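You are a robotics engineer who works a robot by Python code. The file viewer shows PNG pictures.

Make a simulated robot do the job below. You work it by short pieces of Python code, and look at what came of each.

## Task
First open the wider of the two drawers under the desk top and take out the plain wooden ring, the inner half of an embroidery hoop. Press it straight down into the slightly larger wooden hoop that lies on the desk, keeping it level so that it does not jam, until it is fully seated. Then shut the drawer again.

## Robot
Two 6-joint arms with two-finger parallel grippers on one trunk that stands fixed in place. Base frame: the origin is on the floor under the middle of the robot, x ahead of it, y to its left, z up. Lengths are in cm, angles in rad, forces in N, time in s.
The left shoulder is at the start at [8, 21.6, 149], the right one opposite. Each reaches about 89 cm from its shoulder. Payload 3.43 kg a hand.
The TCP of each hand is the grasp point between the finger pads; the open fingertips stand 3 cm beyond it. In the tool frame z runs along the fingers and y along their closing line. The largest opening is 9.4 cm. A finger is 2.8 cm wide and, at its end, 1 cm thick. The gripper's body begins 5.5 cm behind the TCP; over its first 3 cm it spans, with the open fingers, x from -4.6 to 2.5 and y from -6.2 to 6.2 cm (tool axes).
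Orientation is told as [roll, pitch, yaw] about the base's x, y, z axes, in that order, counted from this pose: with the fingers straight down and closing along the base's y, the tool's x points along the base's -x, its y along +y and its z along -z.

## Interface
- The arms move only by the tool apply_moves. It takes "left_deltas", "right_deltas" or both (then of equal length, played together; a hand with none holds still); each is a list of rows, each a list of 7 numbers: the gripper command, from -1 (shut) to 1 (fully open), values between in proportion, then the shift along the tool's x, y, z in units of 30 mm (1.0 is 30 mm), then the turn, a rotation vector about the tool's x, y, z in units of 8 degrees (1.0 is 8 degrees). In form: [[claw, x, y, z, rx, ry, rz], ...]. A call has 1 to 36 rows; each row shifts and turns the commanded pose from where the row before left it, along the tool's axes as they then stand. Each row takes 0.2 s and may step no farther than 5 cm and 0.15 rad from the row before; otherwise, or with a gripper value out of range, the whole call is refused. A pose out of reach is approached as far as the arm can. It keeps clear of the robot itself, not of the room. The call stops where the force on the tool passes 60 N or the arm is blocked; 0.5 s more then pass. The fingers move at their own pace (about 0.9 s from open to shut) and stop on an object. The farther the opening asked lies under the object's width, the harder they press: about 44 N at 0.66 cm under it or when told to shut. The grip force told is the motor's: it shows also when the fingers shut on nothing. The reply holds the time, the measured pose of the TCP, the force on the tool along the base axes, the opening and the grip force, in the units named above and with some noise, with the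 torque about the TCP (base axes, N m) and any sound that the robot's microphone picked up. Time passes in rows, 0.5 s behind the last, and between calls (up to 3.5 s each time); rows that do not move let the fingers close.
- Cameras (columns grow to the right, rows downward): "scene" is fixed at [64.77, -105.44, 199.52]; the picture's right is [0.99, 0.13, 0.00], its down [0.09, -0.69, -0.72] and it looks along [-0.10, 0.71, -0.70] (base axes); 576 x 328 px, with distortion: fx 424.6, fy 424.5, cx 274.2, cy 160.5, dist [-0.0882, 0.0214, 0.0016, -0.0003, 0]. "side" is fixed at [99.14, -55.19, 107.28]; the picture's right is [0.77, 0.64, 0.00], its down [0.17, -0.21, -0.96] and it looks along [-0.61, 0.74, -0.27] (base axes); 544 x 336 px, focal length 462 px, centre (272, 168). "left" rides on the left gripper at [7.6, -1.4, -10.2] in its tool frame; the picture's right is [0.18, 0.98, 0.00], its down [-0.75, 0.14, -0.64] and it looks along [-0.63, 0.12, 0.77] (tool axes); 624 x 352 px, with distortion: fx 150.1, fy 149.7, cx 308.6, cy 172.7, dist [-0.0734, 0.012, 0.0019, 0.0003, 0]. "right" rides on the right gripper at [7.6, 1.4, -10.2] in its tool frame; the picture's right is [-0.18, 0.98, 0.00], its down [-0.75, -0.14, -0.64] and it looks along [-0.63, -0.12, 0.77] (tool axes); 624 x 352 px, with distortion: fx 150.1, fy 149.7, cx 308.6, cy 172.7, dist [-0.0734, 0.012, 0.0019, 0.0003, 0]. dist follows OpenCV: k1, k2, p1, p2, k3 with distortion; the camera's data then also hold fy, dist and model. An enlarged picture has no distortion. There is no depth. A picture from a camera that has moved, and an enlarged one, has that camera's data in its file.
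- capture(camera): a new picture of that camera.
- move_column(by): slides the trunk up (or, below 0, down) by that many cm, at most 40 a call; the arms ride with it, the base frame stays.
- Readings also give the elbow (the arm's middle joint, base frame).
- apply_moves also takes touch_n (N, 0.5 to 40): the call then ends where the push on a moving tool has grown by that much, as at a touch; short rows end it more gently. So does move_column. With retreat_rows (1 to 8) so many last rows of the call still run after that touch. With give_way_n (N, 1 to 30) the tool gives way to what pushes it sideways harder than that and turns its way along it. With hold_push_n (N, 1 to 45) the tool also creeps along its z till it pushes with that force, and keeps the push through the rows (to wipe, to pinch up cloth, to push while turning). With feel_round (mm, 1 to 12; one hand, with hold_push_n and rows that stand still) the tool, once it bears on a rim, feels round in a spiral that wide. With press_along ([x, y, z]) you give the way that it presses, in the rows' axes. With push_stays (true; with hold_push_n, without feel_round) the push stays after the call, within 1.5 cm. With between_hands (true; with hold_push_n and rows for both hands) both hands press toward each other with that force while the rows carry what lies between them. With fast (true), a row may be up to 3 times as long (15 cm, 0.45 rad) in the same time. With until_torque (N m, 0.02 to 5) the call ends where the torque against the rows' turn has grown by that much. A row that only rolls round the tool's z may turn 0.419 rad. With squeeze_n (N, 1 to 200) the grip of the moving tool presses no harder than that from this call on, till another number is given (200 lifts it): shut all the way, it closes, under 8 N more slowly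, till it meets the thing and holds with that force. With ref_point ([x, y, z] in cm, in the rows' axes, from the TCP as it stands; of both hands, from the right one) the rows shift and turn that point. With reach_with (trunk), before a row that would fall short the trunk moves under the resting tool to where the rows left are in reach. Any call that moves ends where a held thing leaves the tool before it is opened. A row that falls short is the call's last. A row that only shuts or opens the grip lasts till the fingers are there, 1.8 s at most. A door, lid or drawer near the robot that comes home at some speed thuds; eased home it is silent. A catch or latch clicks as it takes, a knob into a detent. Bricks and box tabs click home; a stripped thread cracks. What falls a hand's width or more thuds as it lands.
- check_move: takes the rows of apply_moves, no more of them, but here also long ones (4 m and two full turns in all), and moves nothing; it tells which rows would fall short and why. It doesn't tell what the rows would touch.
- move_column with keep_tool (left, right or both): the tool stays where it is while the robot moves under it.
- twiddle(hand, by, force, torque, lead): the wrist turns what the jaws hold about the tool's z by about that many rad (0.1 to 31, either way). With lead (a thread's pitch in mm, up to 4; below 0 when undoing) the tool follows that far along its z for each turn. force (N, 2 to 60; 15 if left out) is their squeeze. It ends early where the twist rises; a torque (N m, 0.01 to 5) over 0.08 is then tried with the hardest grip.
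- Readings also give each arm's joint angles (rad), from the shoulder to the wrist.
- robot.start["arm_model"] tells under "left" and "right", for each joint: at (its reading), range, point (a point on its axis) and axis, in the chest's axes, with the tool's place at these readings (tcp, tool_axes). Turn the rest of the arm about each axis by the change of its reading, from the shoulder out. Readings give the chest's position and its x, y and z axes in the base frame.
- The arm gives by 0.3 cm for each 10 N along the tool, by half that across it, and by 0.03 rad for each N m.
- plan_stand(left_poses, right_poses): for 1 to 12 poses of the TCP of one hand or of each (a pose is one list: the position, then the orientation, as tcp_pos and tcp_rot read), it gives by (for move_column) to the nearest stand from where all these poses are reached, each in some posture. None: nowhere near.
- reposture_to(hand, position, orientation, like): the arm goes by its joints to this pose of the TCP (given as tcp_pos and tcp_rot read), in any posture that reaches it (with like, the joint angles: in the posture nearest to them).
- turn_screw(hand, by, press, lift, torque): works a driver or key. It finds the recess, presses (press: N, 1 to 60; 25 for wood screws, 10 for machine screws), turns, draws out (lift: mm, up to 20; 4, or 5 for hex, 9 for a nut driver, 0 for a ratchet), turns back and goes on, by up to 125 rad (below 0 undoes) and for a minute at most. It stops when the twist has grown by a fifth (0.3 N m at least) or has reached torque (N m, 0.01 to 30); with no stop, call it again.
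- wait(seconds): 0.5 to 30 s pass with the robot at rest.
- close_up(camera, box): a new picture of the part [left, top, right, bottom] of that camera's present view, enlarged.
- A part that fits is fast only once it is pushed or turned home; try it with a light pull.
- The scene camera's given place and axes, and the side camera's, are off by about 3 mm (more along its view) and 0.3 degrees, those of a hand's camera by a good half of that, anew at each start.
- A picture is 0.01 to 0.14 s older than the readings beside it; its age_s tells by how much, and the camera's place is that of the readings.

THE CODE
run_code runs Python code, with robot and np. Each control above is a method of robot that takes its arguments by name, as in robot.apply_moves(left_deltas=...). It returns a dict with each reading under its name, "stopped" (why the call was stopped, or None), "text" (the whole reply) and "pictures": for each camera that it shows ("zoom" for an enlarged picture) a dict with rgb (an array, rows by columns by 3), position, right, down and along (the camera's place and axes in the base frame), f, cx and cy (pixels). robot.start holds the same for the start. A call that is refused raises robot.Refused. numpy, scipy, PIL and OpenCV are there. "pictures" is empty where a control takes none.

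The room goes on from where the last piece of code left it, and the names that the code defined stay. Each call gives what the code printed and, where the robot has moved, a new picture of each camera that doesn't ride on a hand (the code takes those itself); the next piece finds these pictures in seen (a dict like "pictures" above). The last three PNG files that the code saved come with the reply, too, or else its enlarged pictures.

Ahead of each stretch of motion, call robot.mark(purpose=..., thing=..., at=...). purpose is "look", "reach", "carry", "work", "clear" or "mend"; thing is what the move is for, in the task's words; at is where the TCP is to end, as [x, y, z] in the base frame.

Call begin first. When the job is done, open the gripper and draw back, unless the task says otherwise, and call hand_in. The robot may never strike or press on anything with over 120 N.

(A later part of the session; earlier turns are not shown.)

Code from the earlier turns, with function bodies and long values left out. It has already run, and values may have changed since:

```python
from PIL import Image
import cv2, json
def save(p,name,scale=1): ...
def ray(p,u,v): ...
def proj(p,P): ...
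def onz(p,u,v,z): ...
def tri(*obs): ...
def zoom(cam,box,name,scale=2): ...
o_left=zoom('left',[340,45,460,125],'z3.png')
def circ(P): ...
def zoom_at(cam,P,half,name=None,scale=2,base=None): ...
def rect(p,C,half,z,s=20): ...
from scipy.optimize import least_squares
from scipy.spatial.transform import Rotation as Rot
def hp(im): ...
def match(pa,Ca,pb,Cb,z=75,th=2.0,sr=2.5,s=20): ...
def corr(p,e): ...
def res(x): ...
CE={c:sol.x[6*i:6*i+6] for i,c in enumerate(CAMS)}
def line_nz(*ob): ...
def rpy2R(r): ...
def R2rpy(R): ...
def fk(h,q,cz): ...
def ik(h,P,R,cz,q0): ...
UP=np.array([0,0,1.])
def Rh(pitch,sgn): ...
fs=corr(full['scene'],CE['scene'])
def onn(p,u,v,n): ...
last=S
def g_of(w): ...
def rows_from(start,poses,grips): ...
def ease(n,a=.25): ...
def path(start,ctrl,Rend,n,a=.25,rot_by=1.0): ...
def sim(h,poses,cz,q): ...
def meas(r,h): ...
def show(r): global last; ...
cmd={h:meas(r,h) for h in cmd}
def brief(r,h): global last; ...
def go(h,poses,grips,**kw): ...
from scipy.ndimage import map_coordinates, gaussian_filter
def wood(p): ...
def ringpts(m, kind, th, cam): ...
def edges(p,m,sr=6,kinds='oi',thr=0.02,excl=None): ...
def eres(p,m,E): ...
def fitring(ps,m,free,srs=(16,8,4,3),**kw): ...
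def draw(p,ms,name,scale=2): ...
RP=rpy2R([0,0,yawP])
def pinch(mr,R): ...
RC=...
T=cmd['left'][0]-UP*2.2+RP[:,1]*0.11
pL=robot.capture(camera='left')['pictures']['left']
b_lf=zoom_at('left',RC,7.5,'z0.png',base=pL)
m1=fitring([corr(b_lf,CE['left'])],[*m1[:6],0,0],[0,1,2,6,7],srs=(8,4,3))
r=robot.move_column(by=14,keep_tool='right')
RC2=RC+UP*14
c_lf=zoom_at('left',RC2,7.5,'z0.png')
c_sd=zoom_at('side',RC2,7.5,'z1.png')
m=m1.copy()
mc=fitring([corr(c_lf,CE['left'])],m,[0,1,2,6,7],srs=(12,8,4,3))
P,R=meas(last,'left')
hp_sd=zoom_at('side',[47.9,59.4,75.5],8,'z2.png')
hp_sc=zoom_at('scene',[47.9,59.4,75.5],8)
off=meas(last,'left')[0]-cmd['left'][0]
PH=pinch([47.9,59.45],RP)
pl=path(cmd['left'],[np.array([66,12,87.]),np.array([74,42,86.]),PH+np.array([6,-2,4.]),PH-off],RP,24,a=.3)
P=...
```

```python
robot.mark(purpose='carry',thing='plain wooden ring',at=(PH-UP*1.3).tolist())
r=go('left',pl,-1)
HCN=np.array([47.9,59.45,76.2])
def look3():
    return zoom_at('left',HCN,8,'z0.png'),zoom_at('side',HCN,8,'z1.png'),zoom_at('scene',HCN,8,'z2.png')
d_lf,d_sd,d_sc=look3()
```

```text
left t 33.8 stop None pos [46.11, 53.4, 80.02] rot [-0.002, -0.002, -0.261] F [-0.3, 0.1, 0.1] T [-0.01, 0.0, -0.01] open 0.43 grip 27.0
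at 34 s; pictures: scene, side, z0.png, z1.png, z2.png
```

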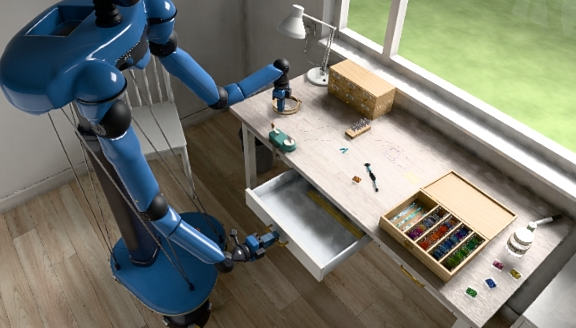

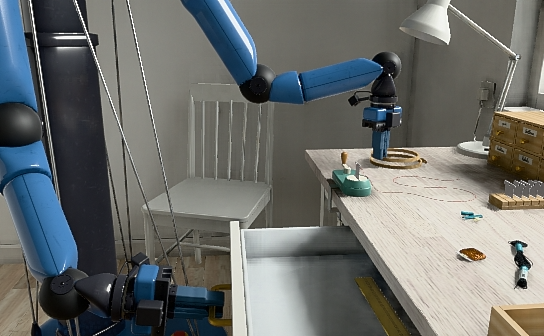

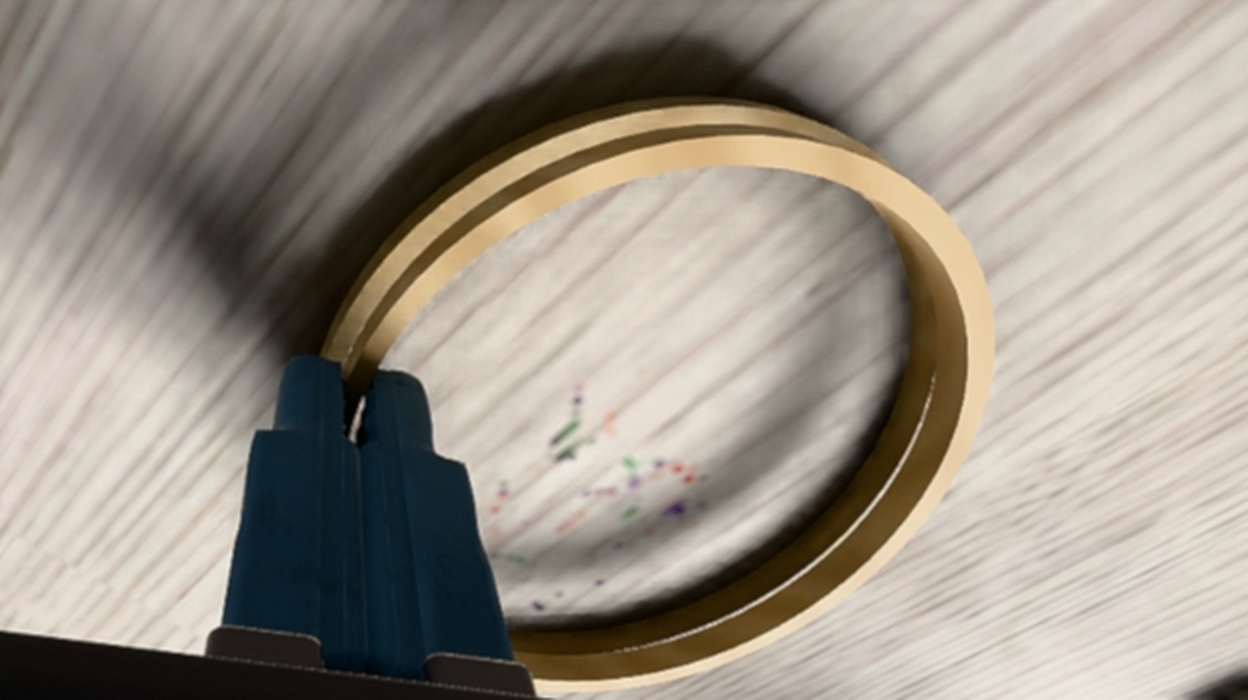

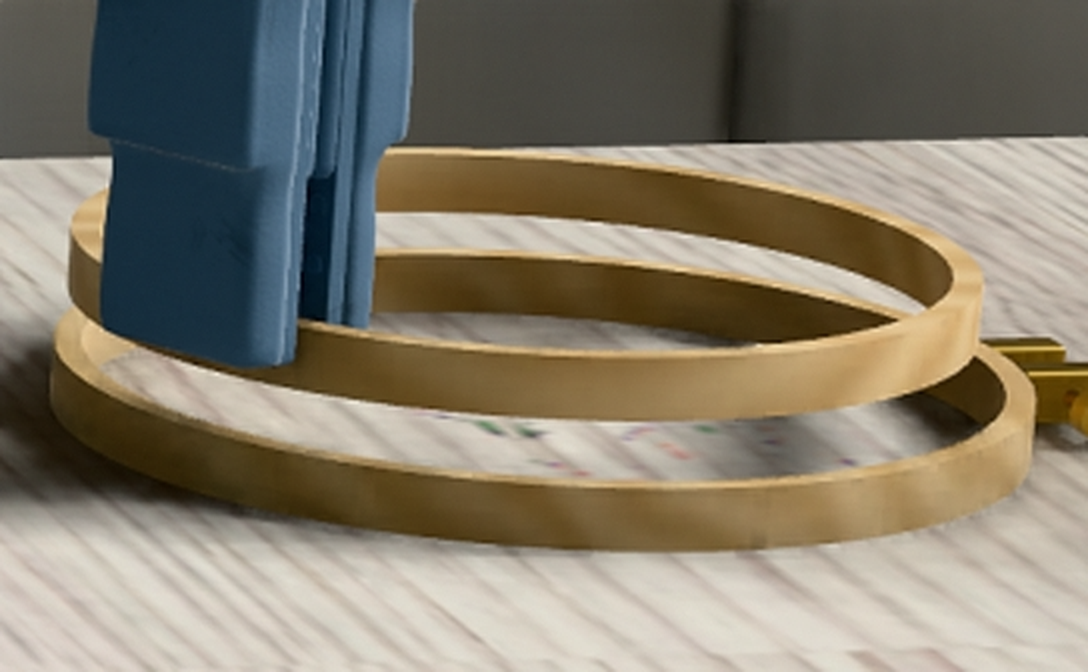

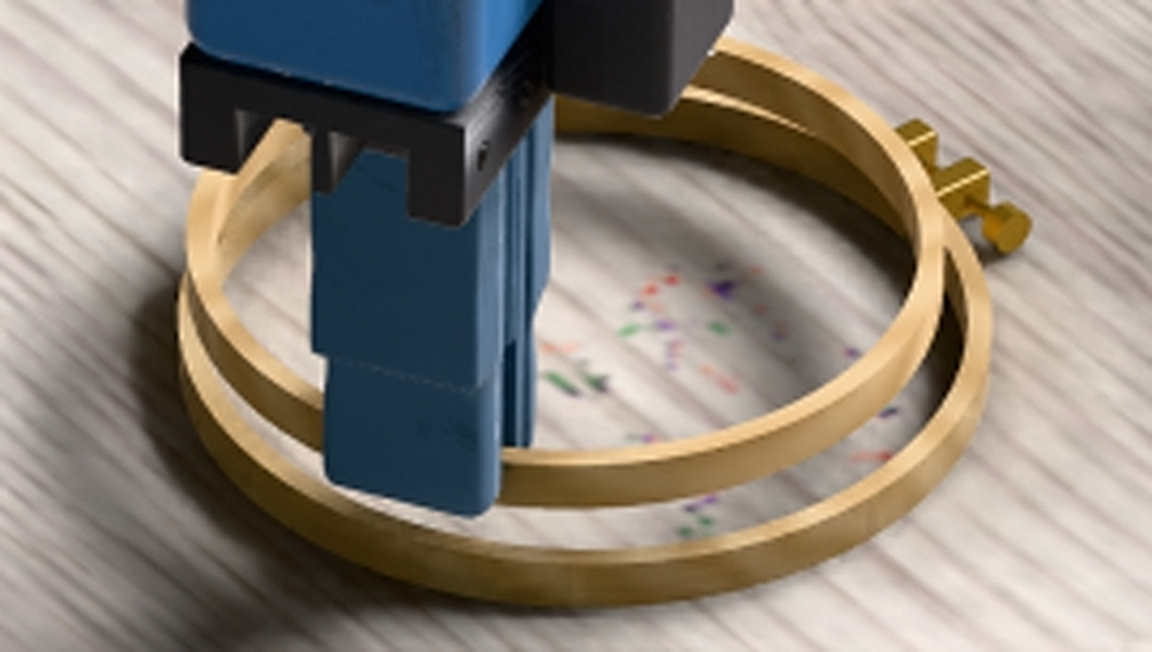

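```python
def frame(m):
    n=np.array([-m[6],-m[7],1.]); n/=np.linalg.norm(n); return Rot.from_rotvec(np.cross(UP,n)).as_matrix()
def cpts(m,k,th):
    R_=np.where(k%2==0,m[3],m[4]); z=np.where(k>=2,-m[5],0.)
    return np.stack([R_*np.cos(th),R_*np.sin(th),z+0*th],1)@frame(m).T+m[:3]
def inside(m,X,e=0.004):
    L=(X-m[:3])@frame(m); r=np.hypot(L[...,0],L[...,1])
    return (r<m[3]-e)&(r>m[4]+e)&(L[...,2]<-e)&(L[...,2]>-m[5]+e)
def edges2(p,ms,sr,mask=None):
    A=gaussian_filter(np.asarray(p['rgb']).astype(float),(0.6,0.6,0)); H_,W_=A.shape[:2]
    bad=cv2.dilate((A[...,2]>A[...,0]+1).astype(np.uint8)&(A.sum(2)<450),np.ones((9,9),np.uint8))
    th=np.radians(np.arange(0,360,2.)); out=[]; s=np.arange(-sr,sr+.01,.25)
    for ri,m in enumerate(ms):
        for k in range(4):
            kk=np.full(len(th),k); P=cpts(m,kk,th); d=p['position']-P; d/=np.linalg.norm(d,axis=1)[:,None]
            X=P[:,None]+d[:,None]*np.r_[np.arange(.02,1,.02),np.arange(1,15,.05)][None,:,None]
            vis=~np.any([inside(mm,X).any(1) for mm in ms],axis=0)
            uv=proj(p,P); tg=proj(p,cpts(m,kk,th+1e-3))-uv; nr=np.stack([tg[:,1],-tg[:,0]],1); nr/=np.linalg.norm(nr,axis=1)[:,None]
            ok=vis&(uv[:,0]>sr+1)&(uv[:,0]<W_-sr-1)&(uv[:,1]>sr+1)&(uv[:,1]<H_-sr-1)
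            idx=[i for i in np.where(ok)[0] if not bad[int(uv[i,1]),int(uv[i,0])]]
            if not idx: continue
            Q=uv[idx][:,None]+s[None,:,None]*nr[idx][:,None]
            V=np.stack([map_coordinates(A[...,c],[Q[...,1]-.5,Q[...,0]-.5],order=3) for c in range(3)],-1)
            Gm=np.linalg.norm(np.gradient(V,s,axis=1),axis=2)
            for a,i in enumerate(idx):
                g=Gm[a]; pk=[j for j in range(1,len(s)-1) if g[j]>=g[j-1] and g[j]>g[j+1] and g[j]>max(5,.35*g.max())]
                if pk:
                    j=min(pk,key=lambda j:abs(s[j])); out.append([ri,k,th[i],*Q[a,j],*nr[i]])
    return np.array(out)
def fit2(ps,ms,free,srs=(8,5,3,2,2),E0=None,sg=None):
    M=np.array(ms,float); E=np.zeros((len(ps),6)) if E0 is None else np.array(E0,float)
    sg=np.array([.15,.15,.15,.002,.002,.002]) if sg is None else sg
    fi=tuple(np.array(free).T); M0=M[fi].copy()
    for sr in srs:
        Ds=[edges2(corr(p,e),M,sr) for p,e in zip(ps,E)]
        def parts(x):
            MM=M.copy(); MM[fi]=x[:len(free)]; EE=x[len(free):].reshape(-1,6); r=[]
            for p,e,D in zip(ps,EE,Ds):
                q=corr(p,e)
                for ri in range(len(MM)):
                    d=D[D[:,0]==ri]
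                    if len(d): r.append(((proj(q,cpts(MM[ri],d[:,1].astype(int),d[:,2]))-d[:,3:5])*d[:,5:7]).sum(1))
            return np.concatenate(r),EE
        c=max(.4,sr/4)
        def f(x):
            r,EE=parts(x); return np.r_[np.sign(r)*c*np.sqrt(np.log1p((r/c)**2))*.7,(EE/sg).ravel()]
        s=least_squares(f,np.r_[M[fi],E.ravel()],x_scale='jac'); M[fi]=s.x[:len(free)]; E=s.x[len(free):].reshape(-1,6)
    r,_=parts(s.x)
    print('n',[len(D) for D in Ds],'med',np.median(np.abs(r)).round(2)); 
    for m in M: print('  ',np.round(m,3).tolist())
    if len(M)>1: print('  ring-hoop',np.round(M[0,[0,1,2,6,7]]-M[1,[0,1,2,6,7]],3).tolist())
    return M,E
def draw2(p,M,name,scale=2):
    im=cv2.resize(np.asarray(p['rgb']).astype(np.uint8),None,fx=scale,fy=scale,interpolation=cv2.INTER_CUBIC)
    D=edges2(p,M,2)
    for ri,col in zip(range(len(M)),[(255,0,0),(0,0,255)]):
        d=D[D[:,0]==ri]
        for u,v in proj(p,cpts(M[ri],d[:,1].astype(int),d[:,2]))*scale: cv2.circle(im,(int(u),int(v)),1,col,-1)
    Image.fromarray(im).save(name)
MH,EH=fit2([corr(o_left,CE['left']),corr(hp_sd,CE['side']),corr(hp_sc,CE['scene'])],[[47.9,59.45,75.87,6.85,6.44,.9,0,0]],[(0,i) for i in range(6)],srs=(4,3,2))
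MR,ER=fit2([corr(c_lf,CE['left']),corr(c_sd,CE['side'])],[[62.25,.7,79.08,6.36,5.95,.9,0,0]],[(0,i) for i in range(8)],srs=(5,3,2,2))
P,R=meas(last,'left')
ring0=np.r_[P+R@[.15,6.2,2.5],MR[0,3:6],0,0]
pd=[corr(d_lf,CE['left']),corr(d_sd,CE['side']),corr(d_sc,CE['scene'])]
FR=[(0,0),(0,1),(0,2),(0,6),(0,7),(1,0),(1,1),(1,2)]
M,E=fit2(pd,[ring0,MH[0]],FR)
M,E=fit2(pd,M,FR+[(0,3),(0,4),(0,5),(1,4),(1,5)],srs=(2,2),E0=E)
for i in range(3): draw2(corr(pd[i],E[i]),M,f'z{i}.png')
```

```text
n [529, 509, 529] med 0.23
   [47.912, 59.547, 75.891, 6.856, 6.442, 0.896, 0.0, 0.0]
n [351, 179] med 0.25
   [62.312, 0.754, 78.967, 6.466, 6.038, 0.915, 0.01, -0.0]
n [479, 730, 627] med 0.26
   [47.551, 59.482, 77.562, 6.466, 6.038, 0.915, 0.001, -0.009]
   [47.996, 59.588, 75.892, 6.856, 6.442, 0.896, 0.0, 0.0]
  ring-hoop [-0.445, -0.105, 1.671, 0.001, -0.009]
n [452, 731, 644] med 0.24
   [47.572, 59.556, 77.56, 6.438, 6.017, 0.895, 0.001, -0.007]
   [47.995, 59.633, 75.905, 6.856, 6.449, 0.897, 0.0, 0.0]
  ring-hoop [-0.423, -0.077, 1.656, 0.001, -0.007]
at 34 s; pictures: z0.png, z1.png, z2.png
```

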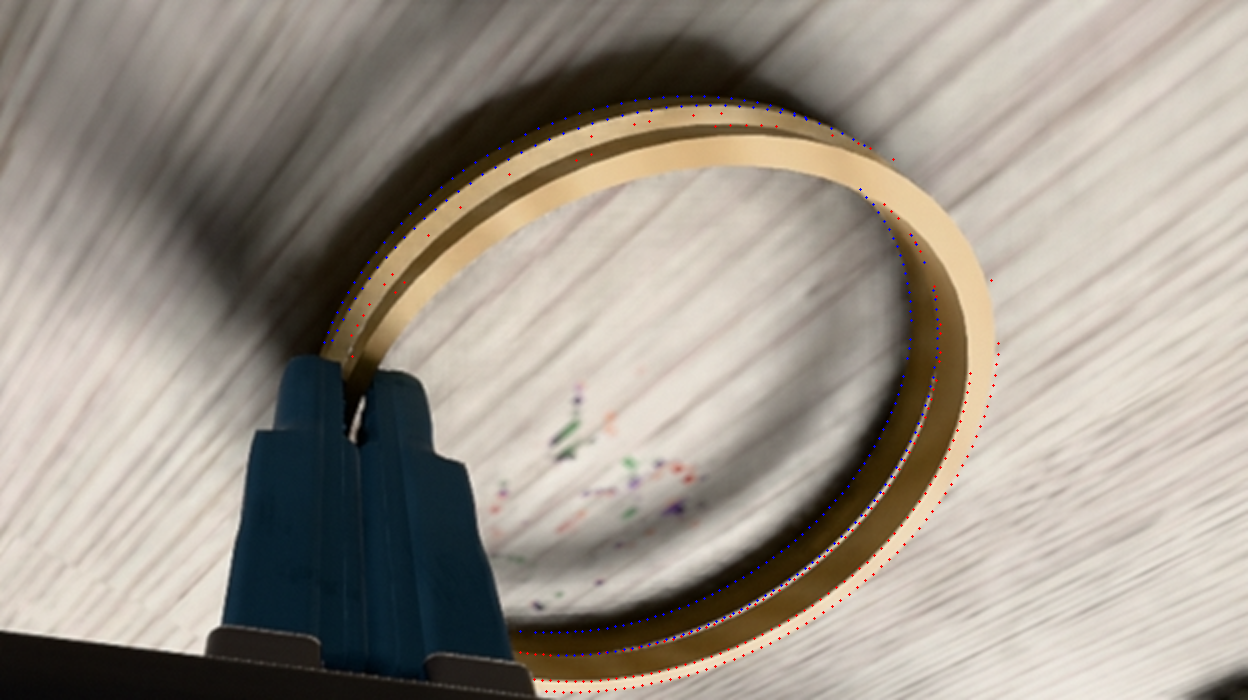

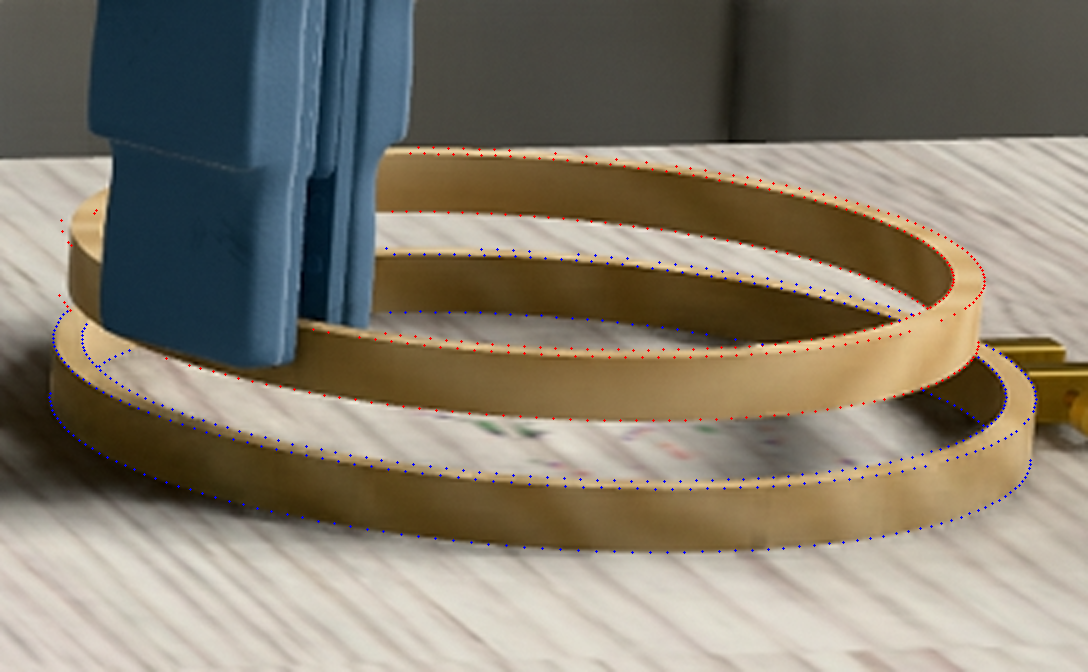

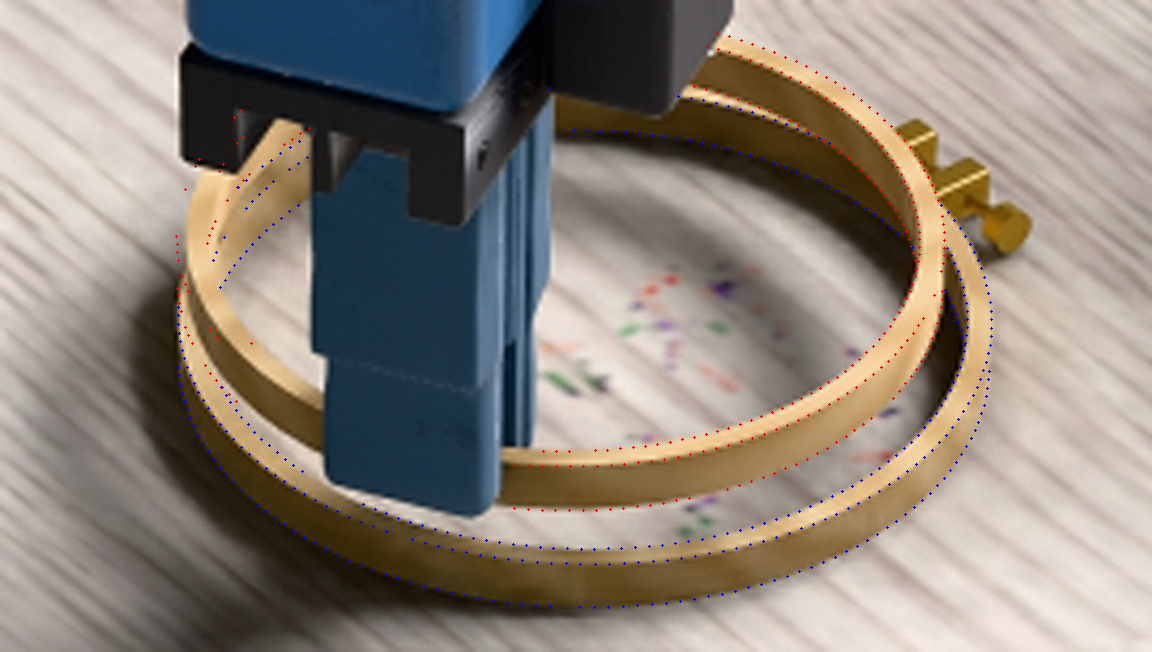

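```python
M0=np.array([[47.66,59.52,77.56,6.355,5.95,.9,0,-.003],[47.97,59.6,75.9,6.853,6.448,.9,0,0]])
M,E=fit2(pd,M0,FR,srs=(6,4,3,2,2))
M,E=fit2(pd,M,FR+[(0,3),(0,4),(0,5),(1,4),(1,5)],srs=(2,2),E0=E)
print(E)
for i in range(3): draw2(corr(pd[i],E[i]),M,f'z{i}.png')
```

```text
n [624, 752, 714] med 0.25
   [47.638, 59.538, 77.567, 6.355, 5.95, 0.9, 0.0, -0.003]
   [47.994, 59.602, 75.913, 6.853, 6.448, 0.9, 0.0, 0.0]
  ring-hoop [-0.356, -0.064, 1.654, 0.0, -0.003]
n [621, 754, 712] med 0.24
   [47.641, 59.547, 77.551, 6.362, 5.95, 0.897, 0.0, -0.004]
   [47.995, 59.61, 75.896, 6.853, 6.446, 0.898, 0.0, 0.0]
  ring-hoop [-0.354, -0.063, 1.654, 0.0, -0.004]
[[ 0.02 -0.05  0.01  0.   -0.   -0.  ]
 [ 0.02 -0.03 -0.03  0.    0.   -0.  ]
 [-0.    0.02 -0.01  0.    0.   -0.  ]]
at 34 s; pictures: z0.png, z1.png, z2.png
```

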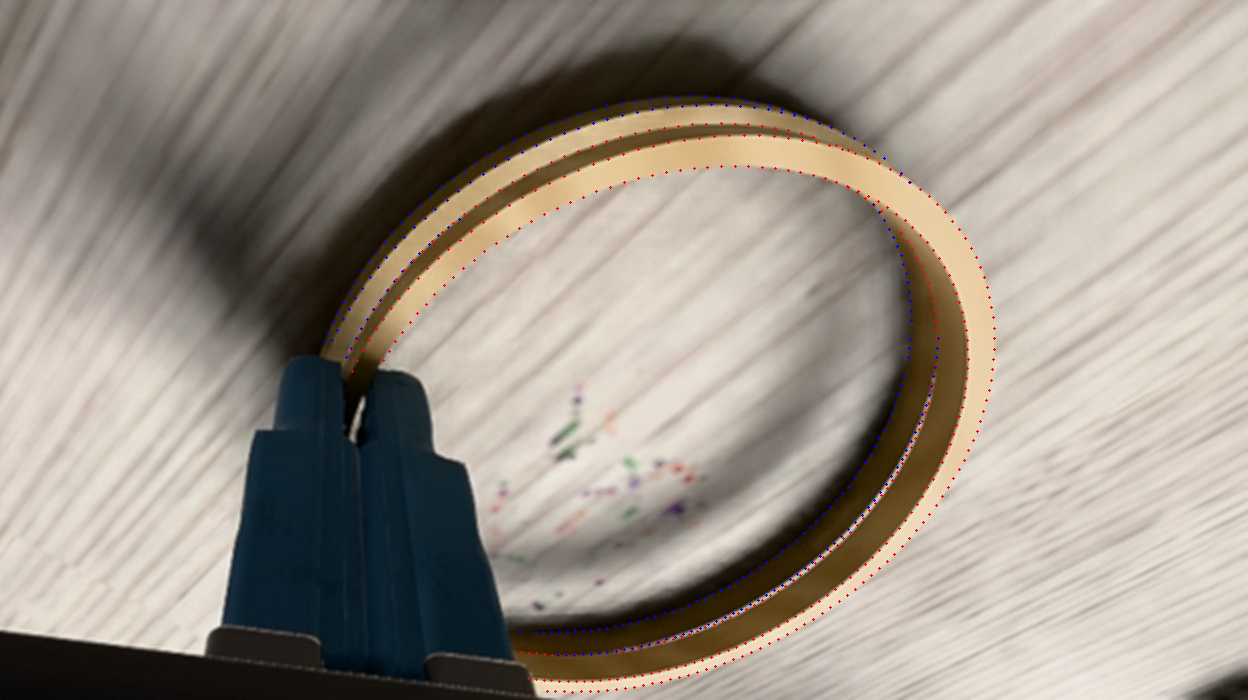

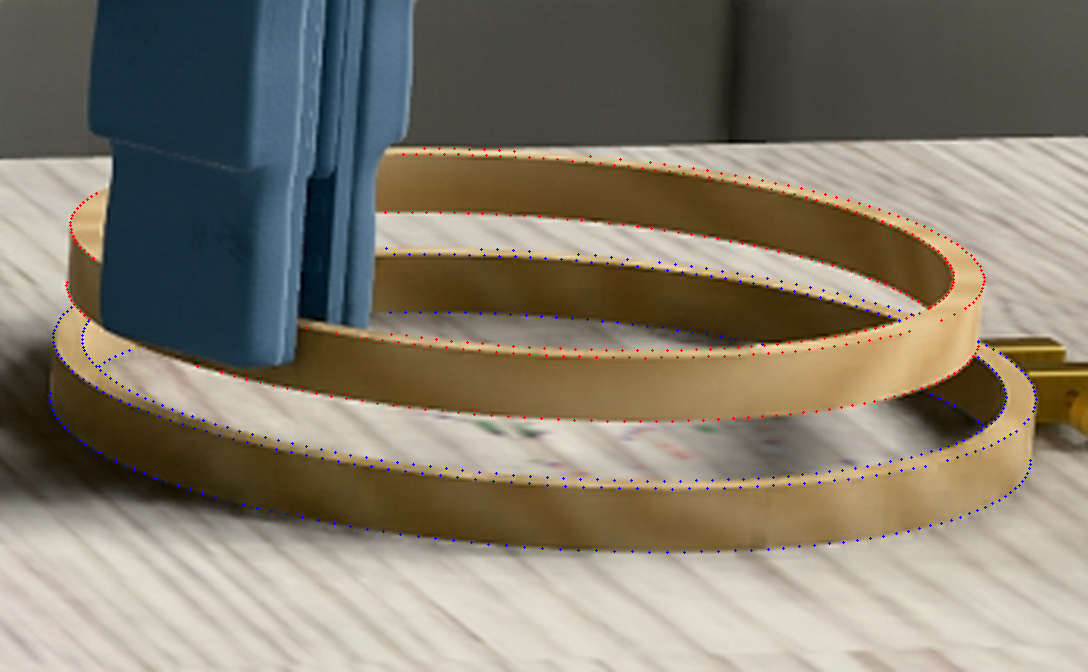

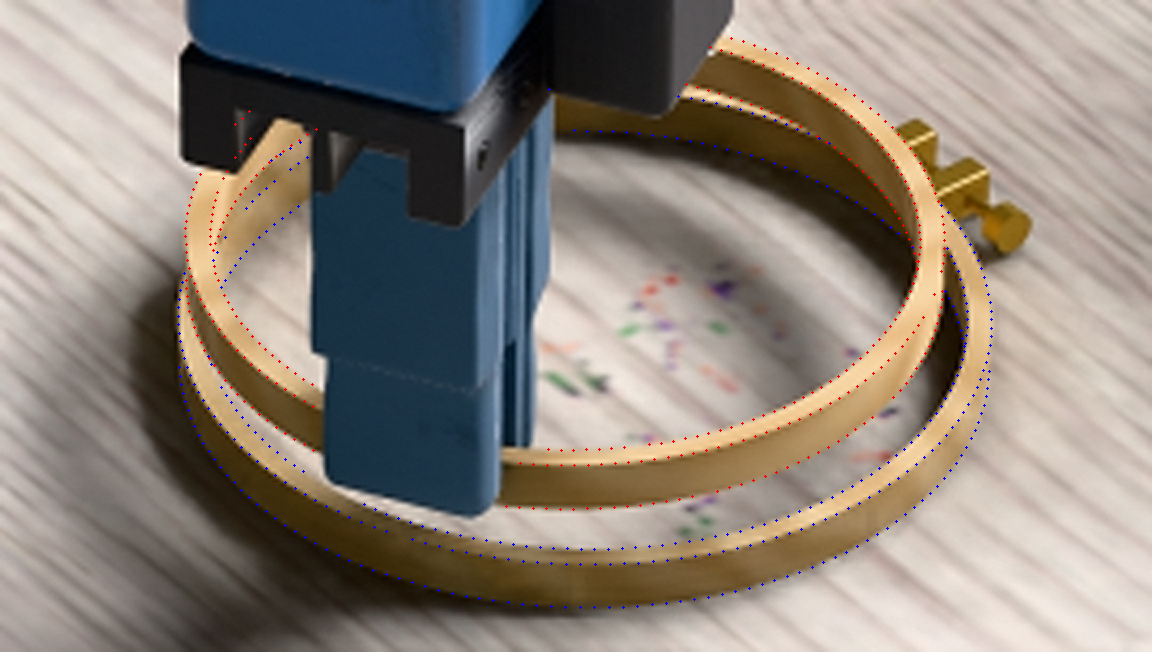

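```python
def remeasure(dP=(0,0,0),srs=(6,4,3,2,2),free=None,drawit=False):
    global M,E,pd
    a=look3(); pd=[corr(p,CE[c]) for p,c in zip(a,('left','side','scene'))]
    M0=M.copy(); M0[0,:3]+=dP
    M,E=fit2(pd,M0,free or FR,srs=srs,E0=E)
    if drawit:
        for i in range(3): draw2(corr(pd[i],E[i]),M,f'z{i}.png')
P0=meas(last,'left')[0]
T=cmd['left'][0]+[.354,.063,-.55]
r=go('left',path(cmd['left'],[T+UP*.3,T],RP,3,a=.3),-1)
remeasure(meas(r,'left')[0]-P0,drawit=True)
```

```text
left t 34.7 stop None pos [46.55, 53.47, 79.36] rot [-0.002, -0.001, -0.261] F [0.0, 0.2, -0.6] T [0.05, -0.04, 0.0] open 0.43 grip 27.2
n [591, 659, 660] med 0.25
   [47.935, 59.558, 76.878, 6.362, 5.95, 0.897, -0.001, -0.005]
   [47.941, 59.644, 75.858, 6.853, 6.446, 0.898, 0.0, 0.0]
  ring-hoop [-0.006, -0.087, 1.02, -0.001, -0.005]
at 35 s; pictures: scene, side, z0.png, z1.png, z2.png
```

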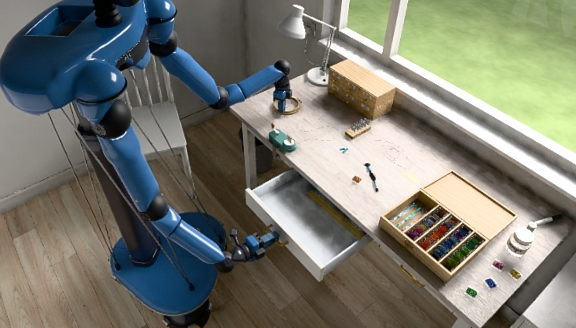

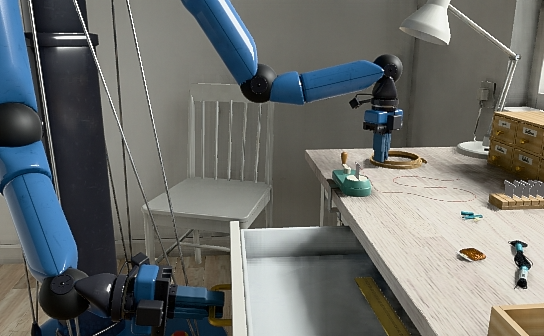

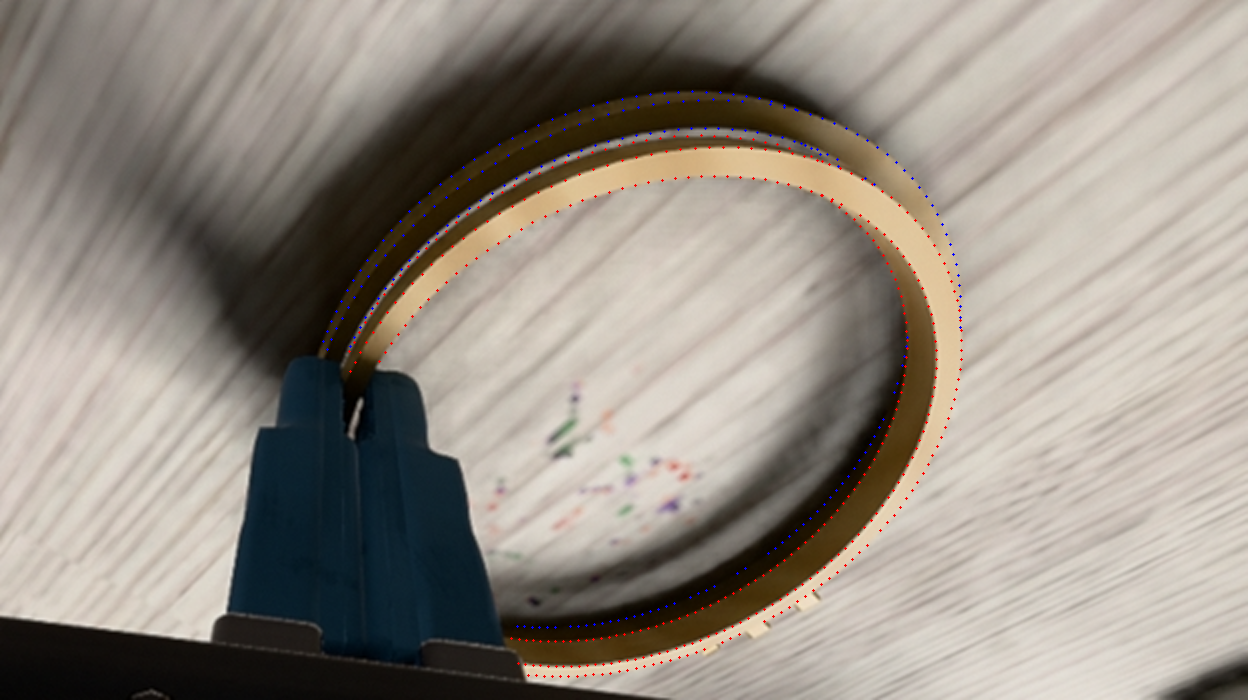

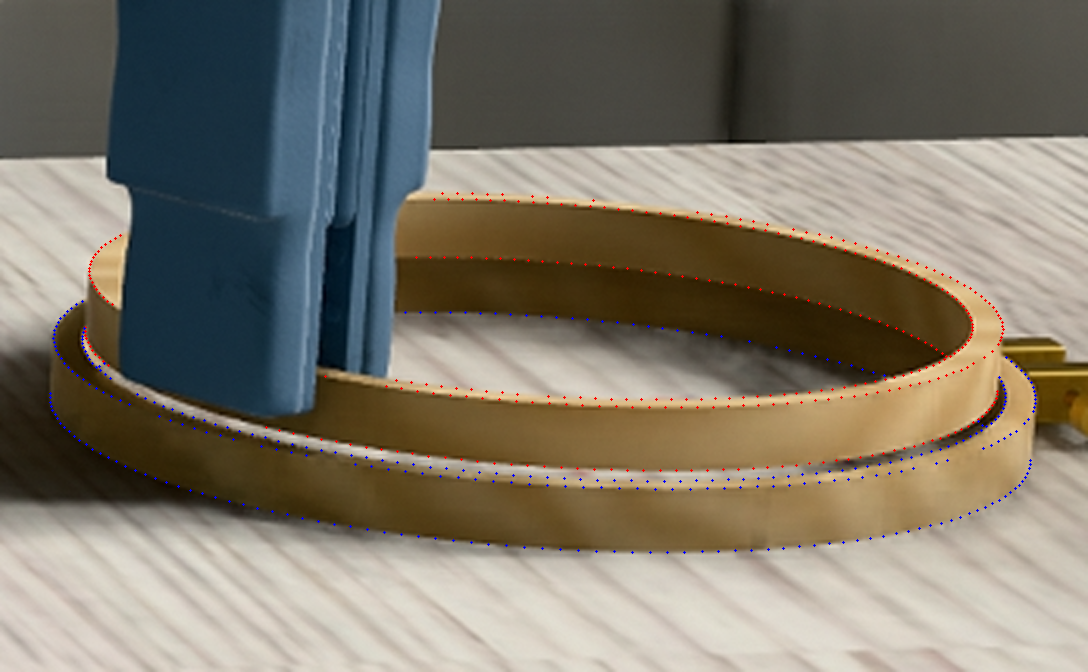

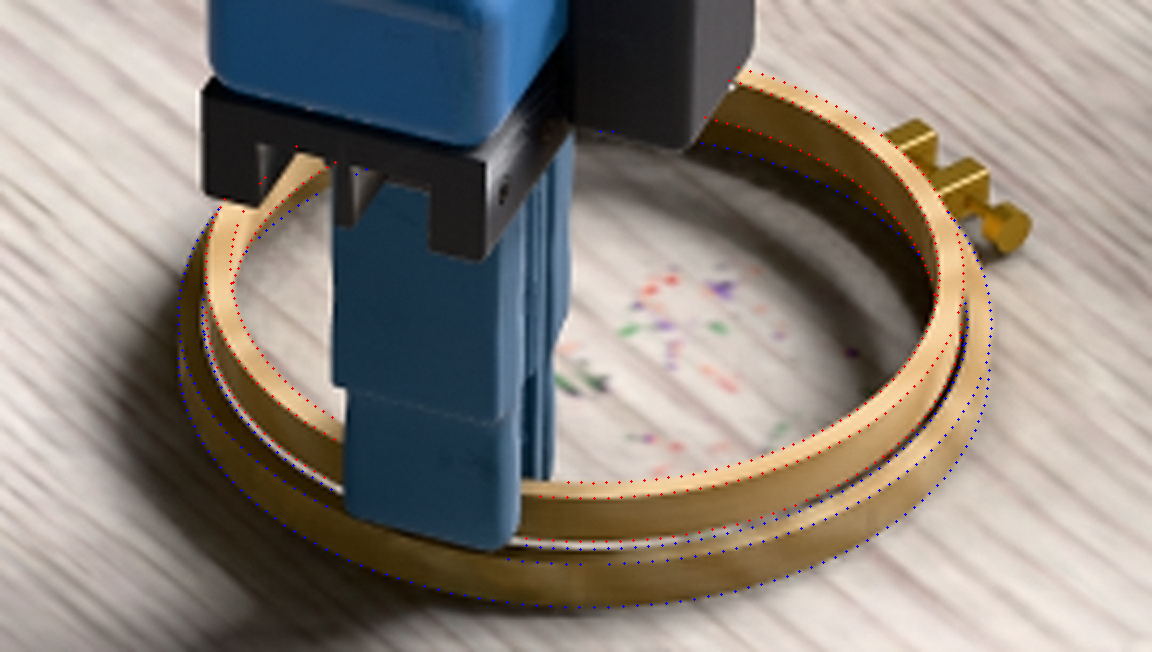

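```python
P0=meas(last,'left')[0]
C0=cmd['left'][0]; RP2=Rot.from_rotvec([.004,0,0]).as_matrix()@RP
poses=[(C0+[0,.085,-.02],RP2)]+[(C0+[0,.085,-z],RP2) for z in (.1,.2,.3,.4,.48)]
robot.mark(purpose='work',thing='plain wooden ring',at=(P0+[0,.085,-.48]).tolist())
r=go('left',poses,-1,touch_n=4)
remeasure(meas(r,'left')[0]-P0,drawit=True)
```

```text
left t 36.1 stop None pos [46.56, 53.56, 79.08] rot [0.005, -0.001, -0.261] F [0.3, -0.2, -0.2] T [0.01, 0.01, 0.0] open 0.43 grip 27.6
n [576, 571, 602] med 0.25
   [47.898, 59.695, 76.573, 6.362, 5.95, 0.897, -0.002, 0.003]
   [47.91, 59.633, 75.867, 6.853, 6.446, 0.898, 0.0, 0.0]
  ring-hoop [-0.013, 0.062, 0.706, -0.002, 0.003]
at 36 s; pictures: scene, side, z0.png, z1.png, z2.png
```

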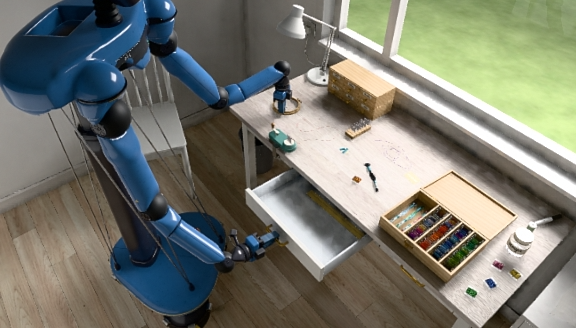

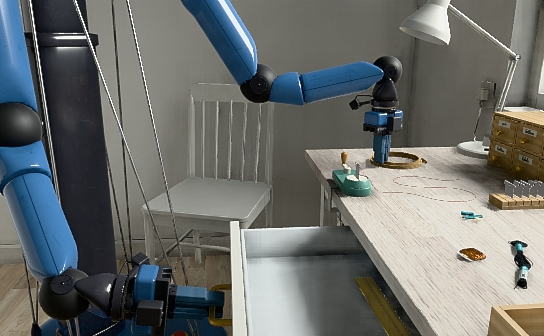

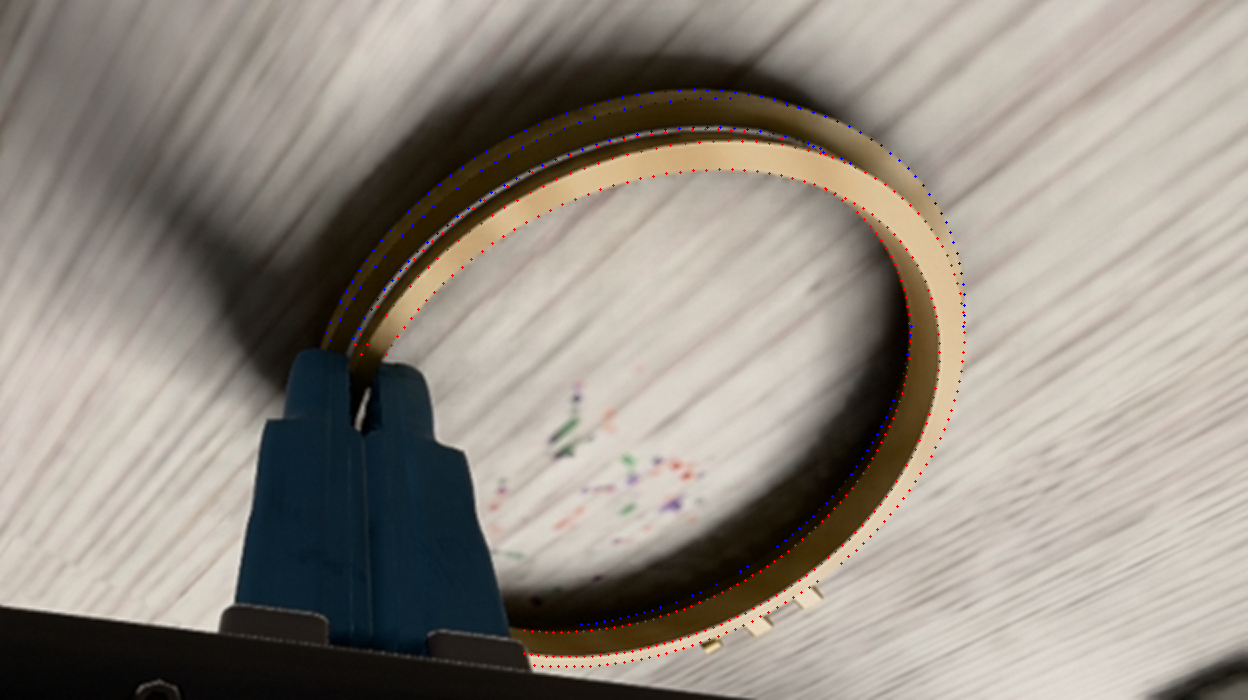

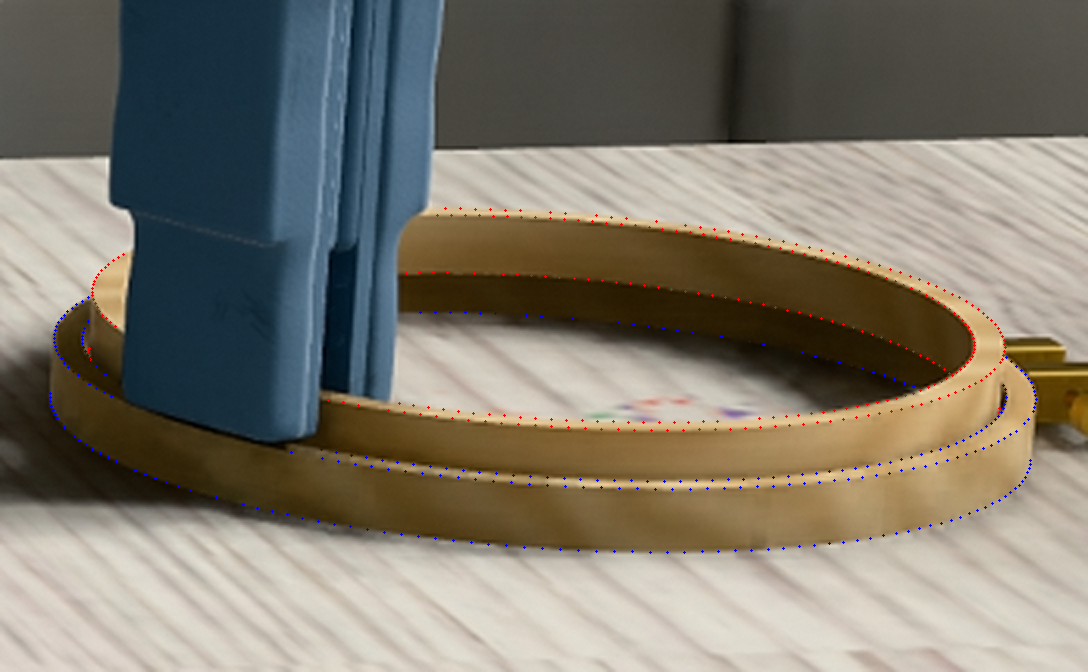

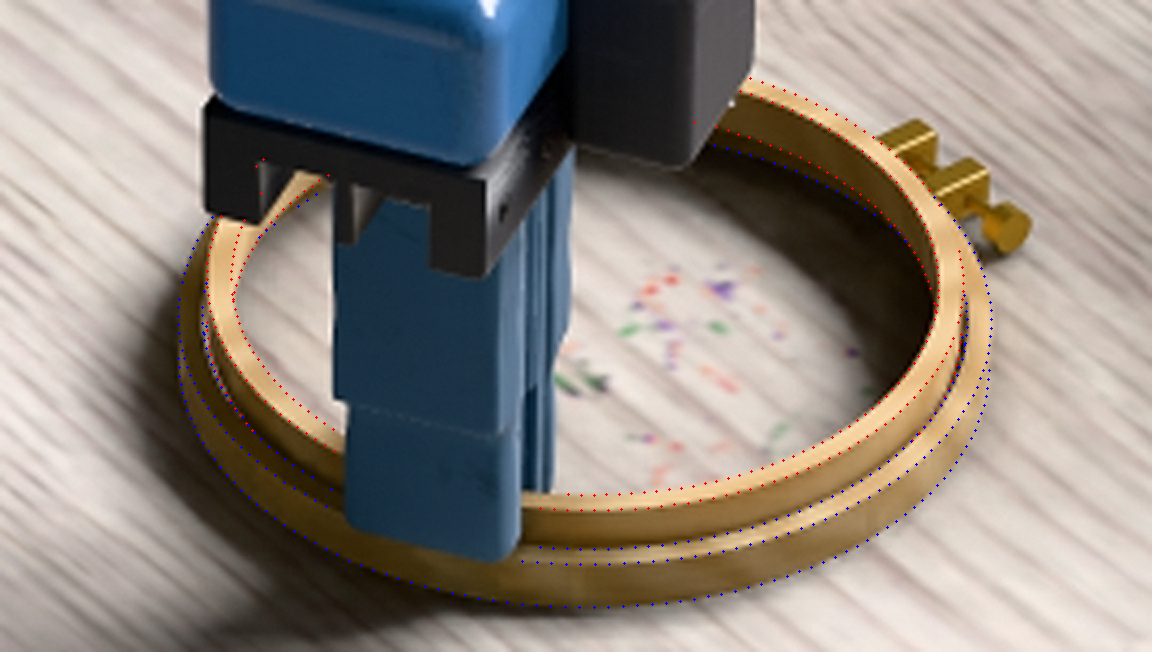

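```python
P0=meas(last,'left')[0]; C0=cmd['left'][0]
poses=[(C0+[0,-.03,-z],RP2) for z in (.08,.16,.24,.3)]
r=go('left',poses,-1,touch_n=3)
remeasure(meas(r,'left')[0]-P0)
```

```text
left t 37.4 stop stopped in row 4 (left hand): the force on the tool changed by as much as was asked; the commanded pose now lies on the row's line, as far along as the tool got pos [46.52, 53.6, 78.91] rot [0.005, -0.001, -0.261] F [0.1, 0.5, 0.1] T [0.01, -0.02, -0.01] open 0.43 grip 27.5
    stopped in row 4 (left hand): the force on the tool changed by as much as was asked; the commanded pose now lies on the row's line, as far along as the tool got
n [552, 557, 579] med 0.25
   [47.867, 59.642, 76.511, 6.362, 5.95, 0.897, -0.002, 0.003]
   [47.877, 59.591, 75.954, 6.853, 6.446, 0.898, 0.0, 0.0]
  ring-hoop [-0.01, 0.05, 0.557, -0.002, 0.003]
at 37 s; pictures: scene, side, z0.png, z1.png, z2.png
```

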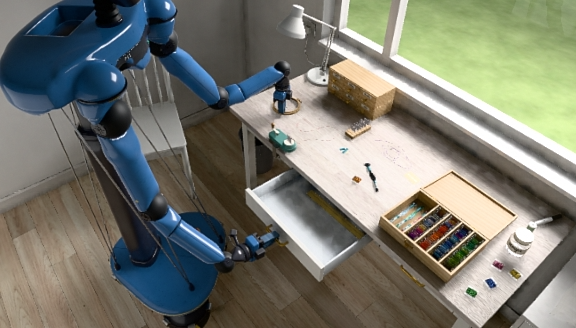

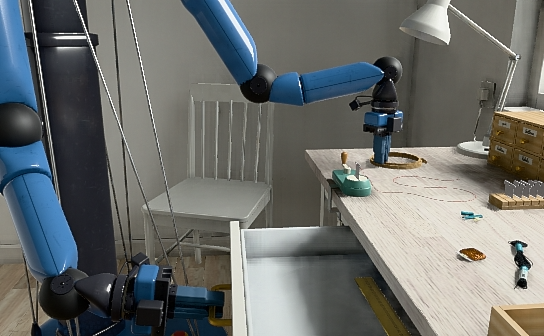

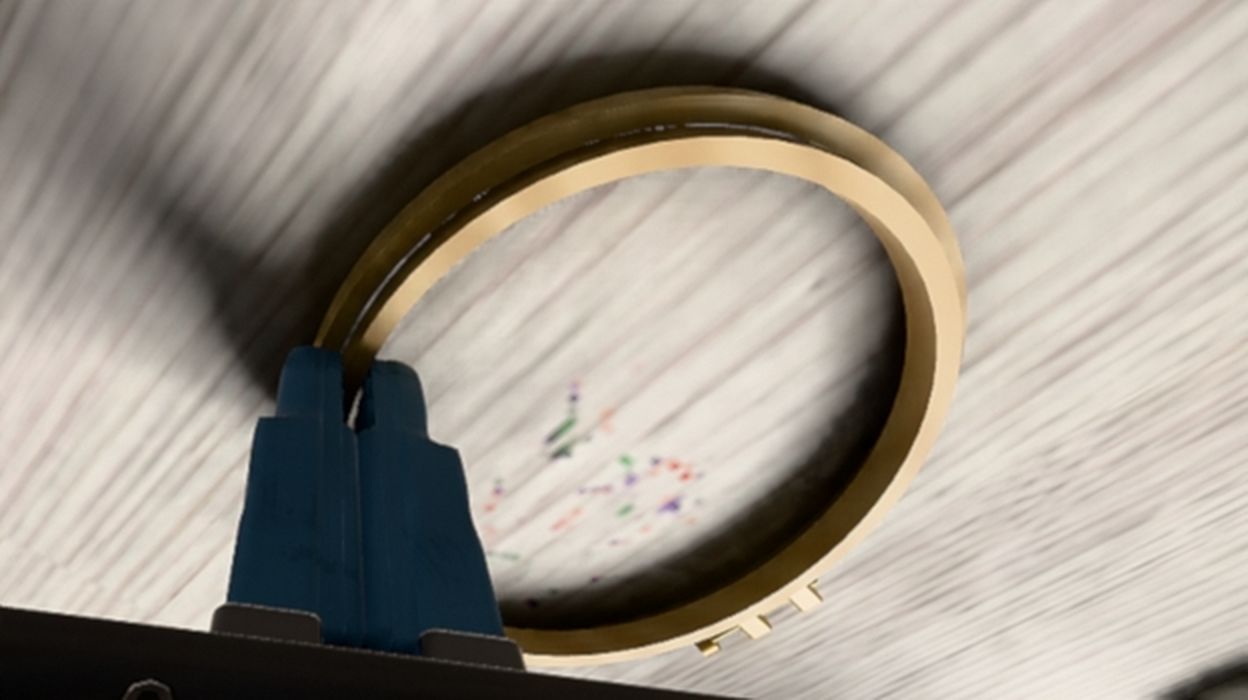

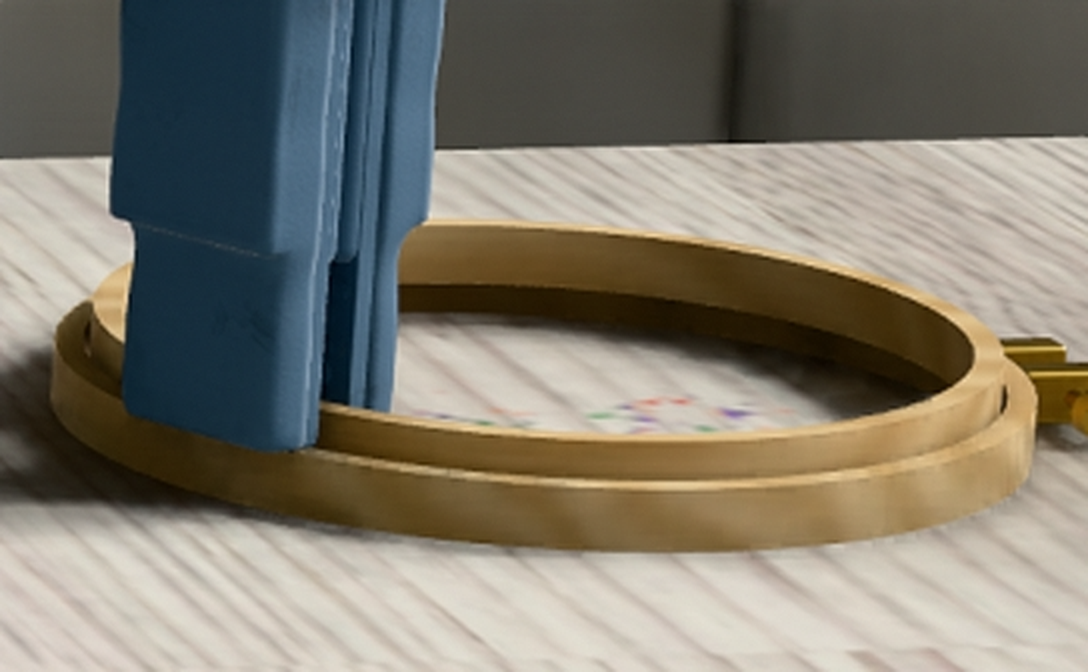

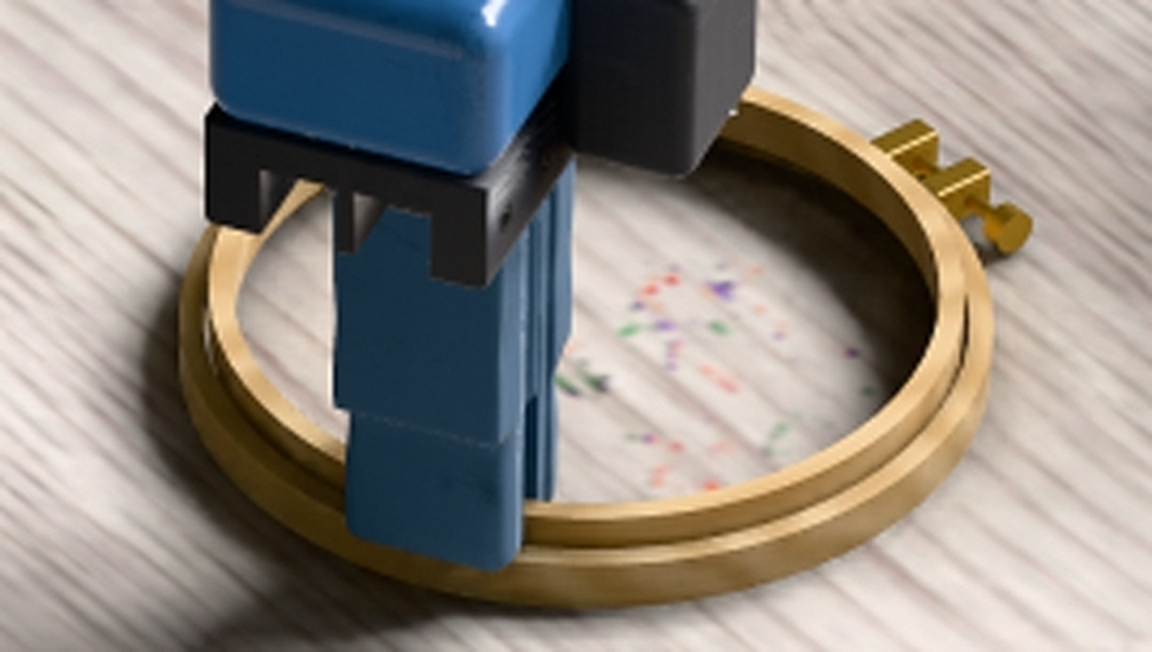

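```python
C0=cmd['left'][0].copy(); ZRIM=C0[2]; Rm=cmd['left'][1]; PIN=C0.copy()
robot.mark(purpose='work',thing='plain wooden ring',at=(C0+UP*1.1).tolist())
poses=[(C0+UP*.05,Rm)]*3+[(C0+UP*.5,Rm),(C0+UP*1.1,RP)]
r=go('left',poses,g_of(1.5))
a=look3()
```

```text
left t 39.2 stop None pos [46.38, 53.68, 79.94] rot [-0.002, -0.002, -0.261] F [0.2, -0.1, 0.3] T [-0.03, 0.0, 0.0] open 1.54 grip 0.1
at 39 s; pictures: scene, side, z0.png, z1.png, z2.png
```

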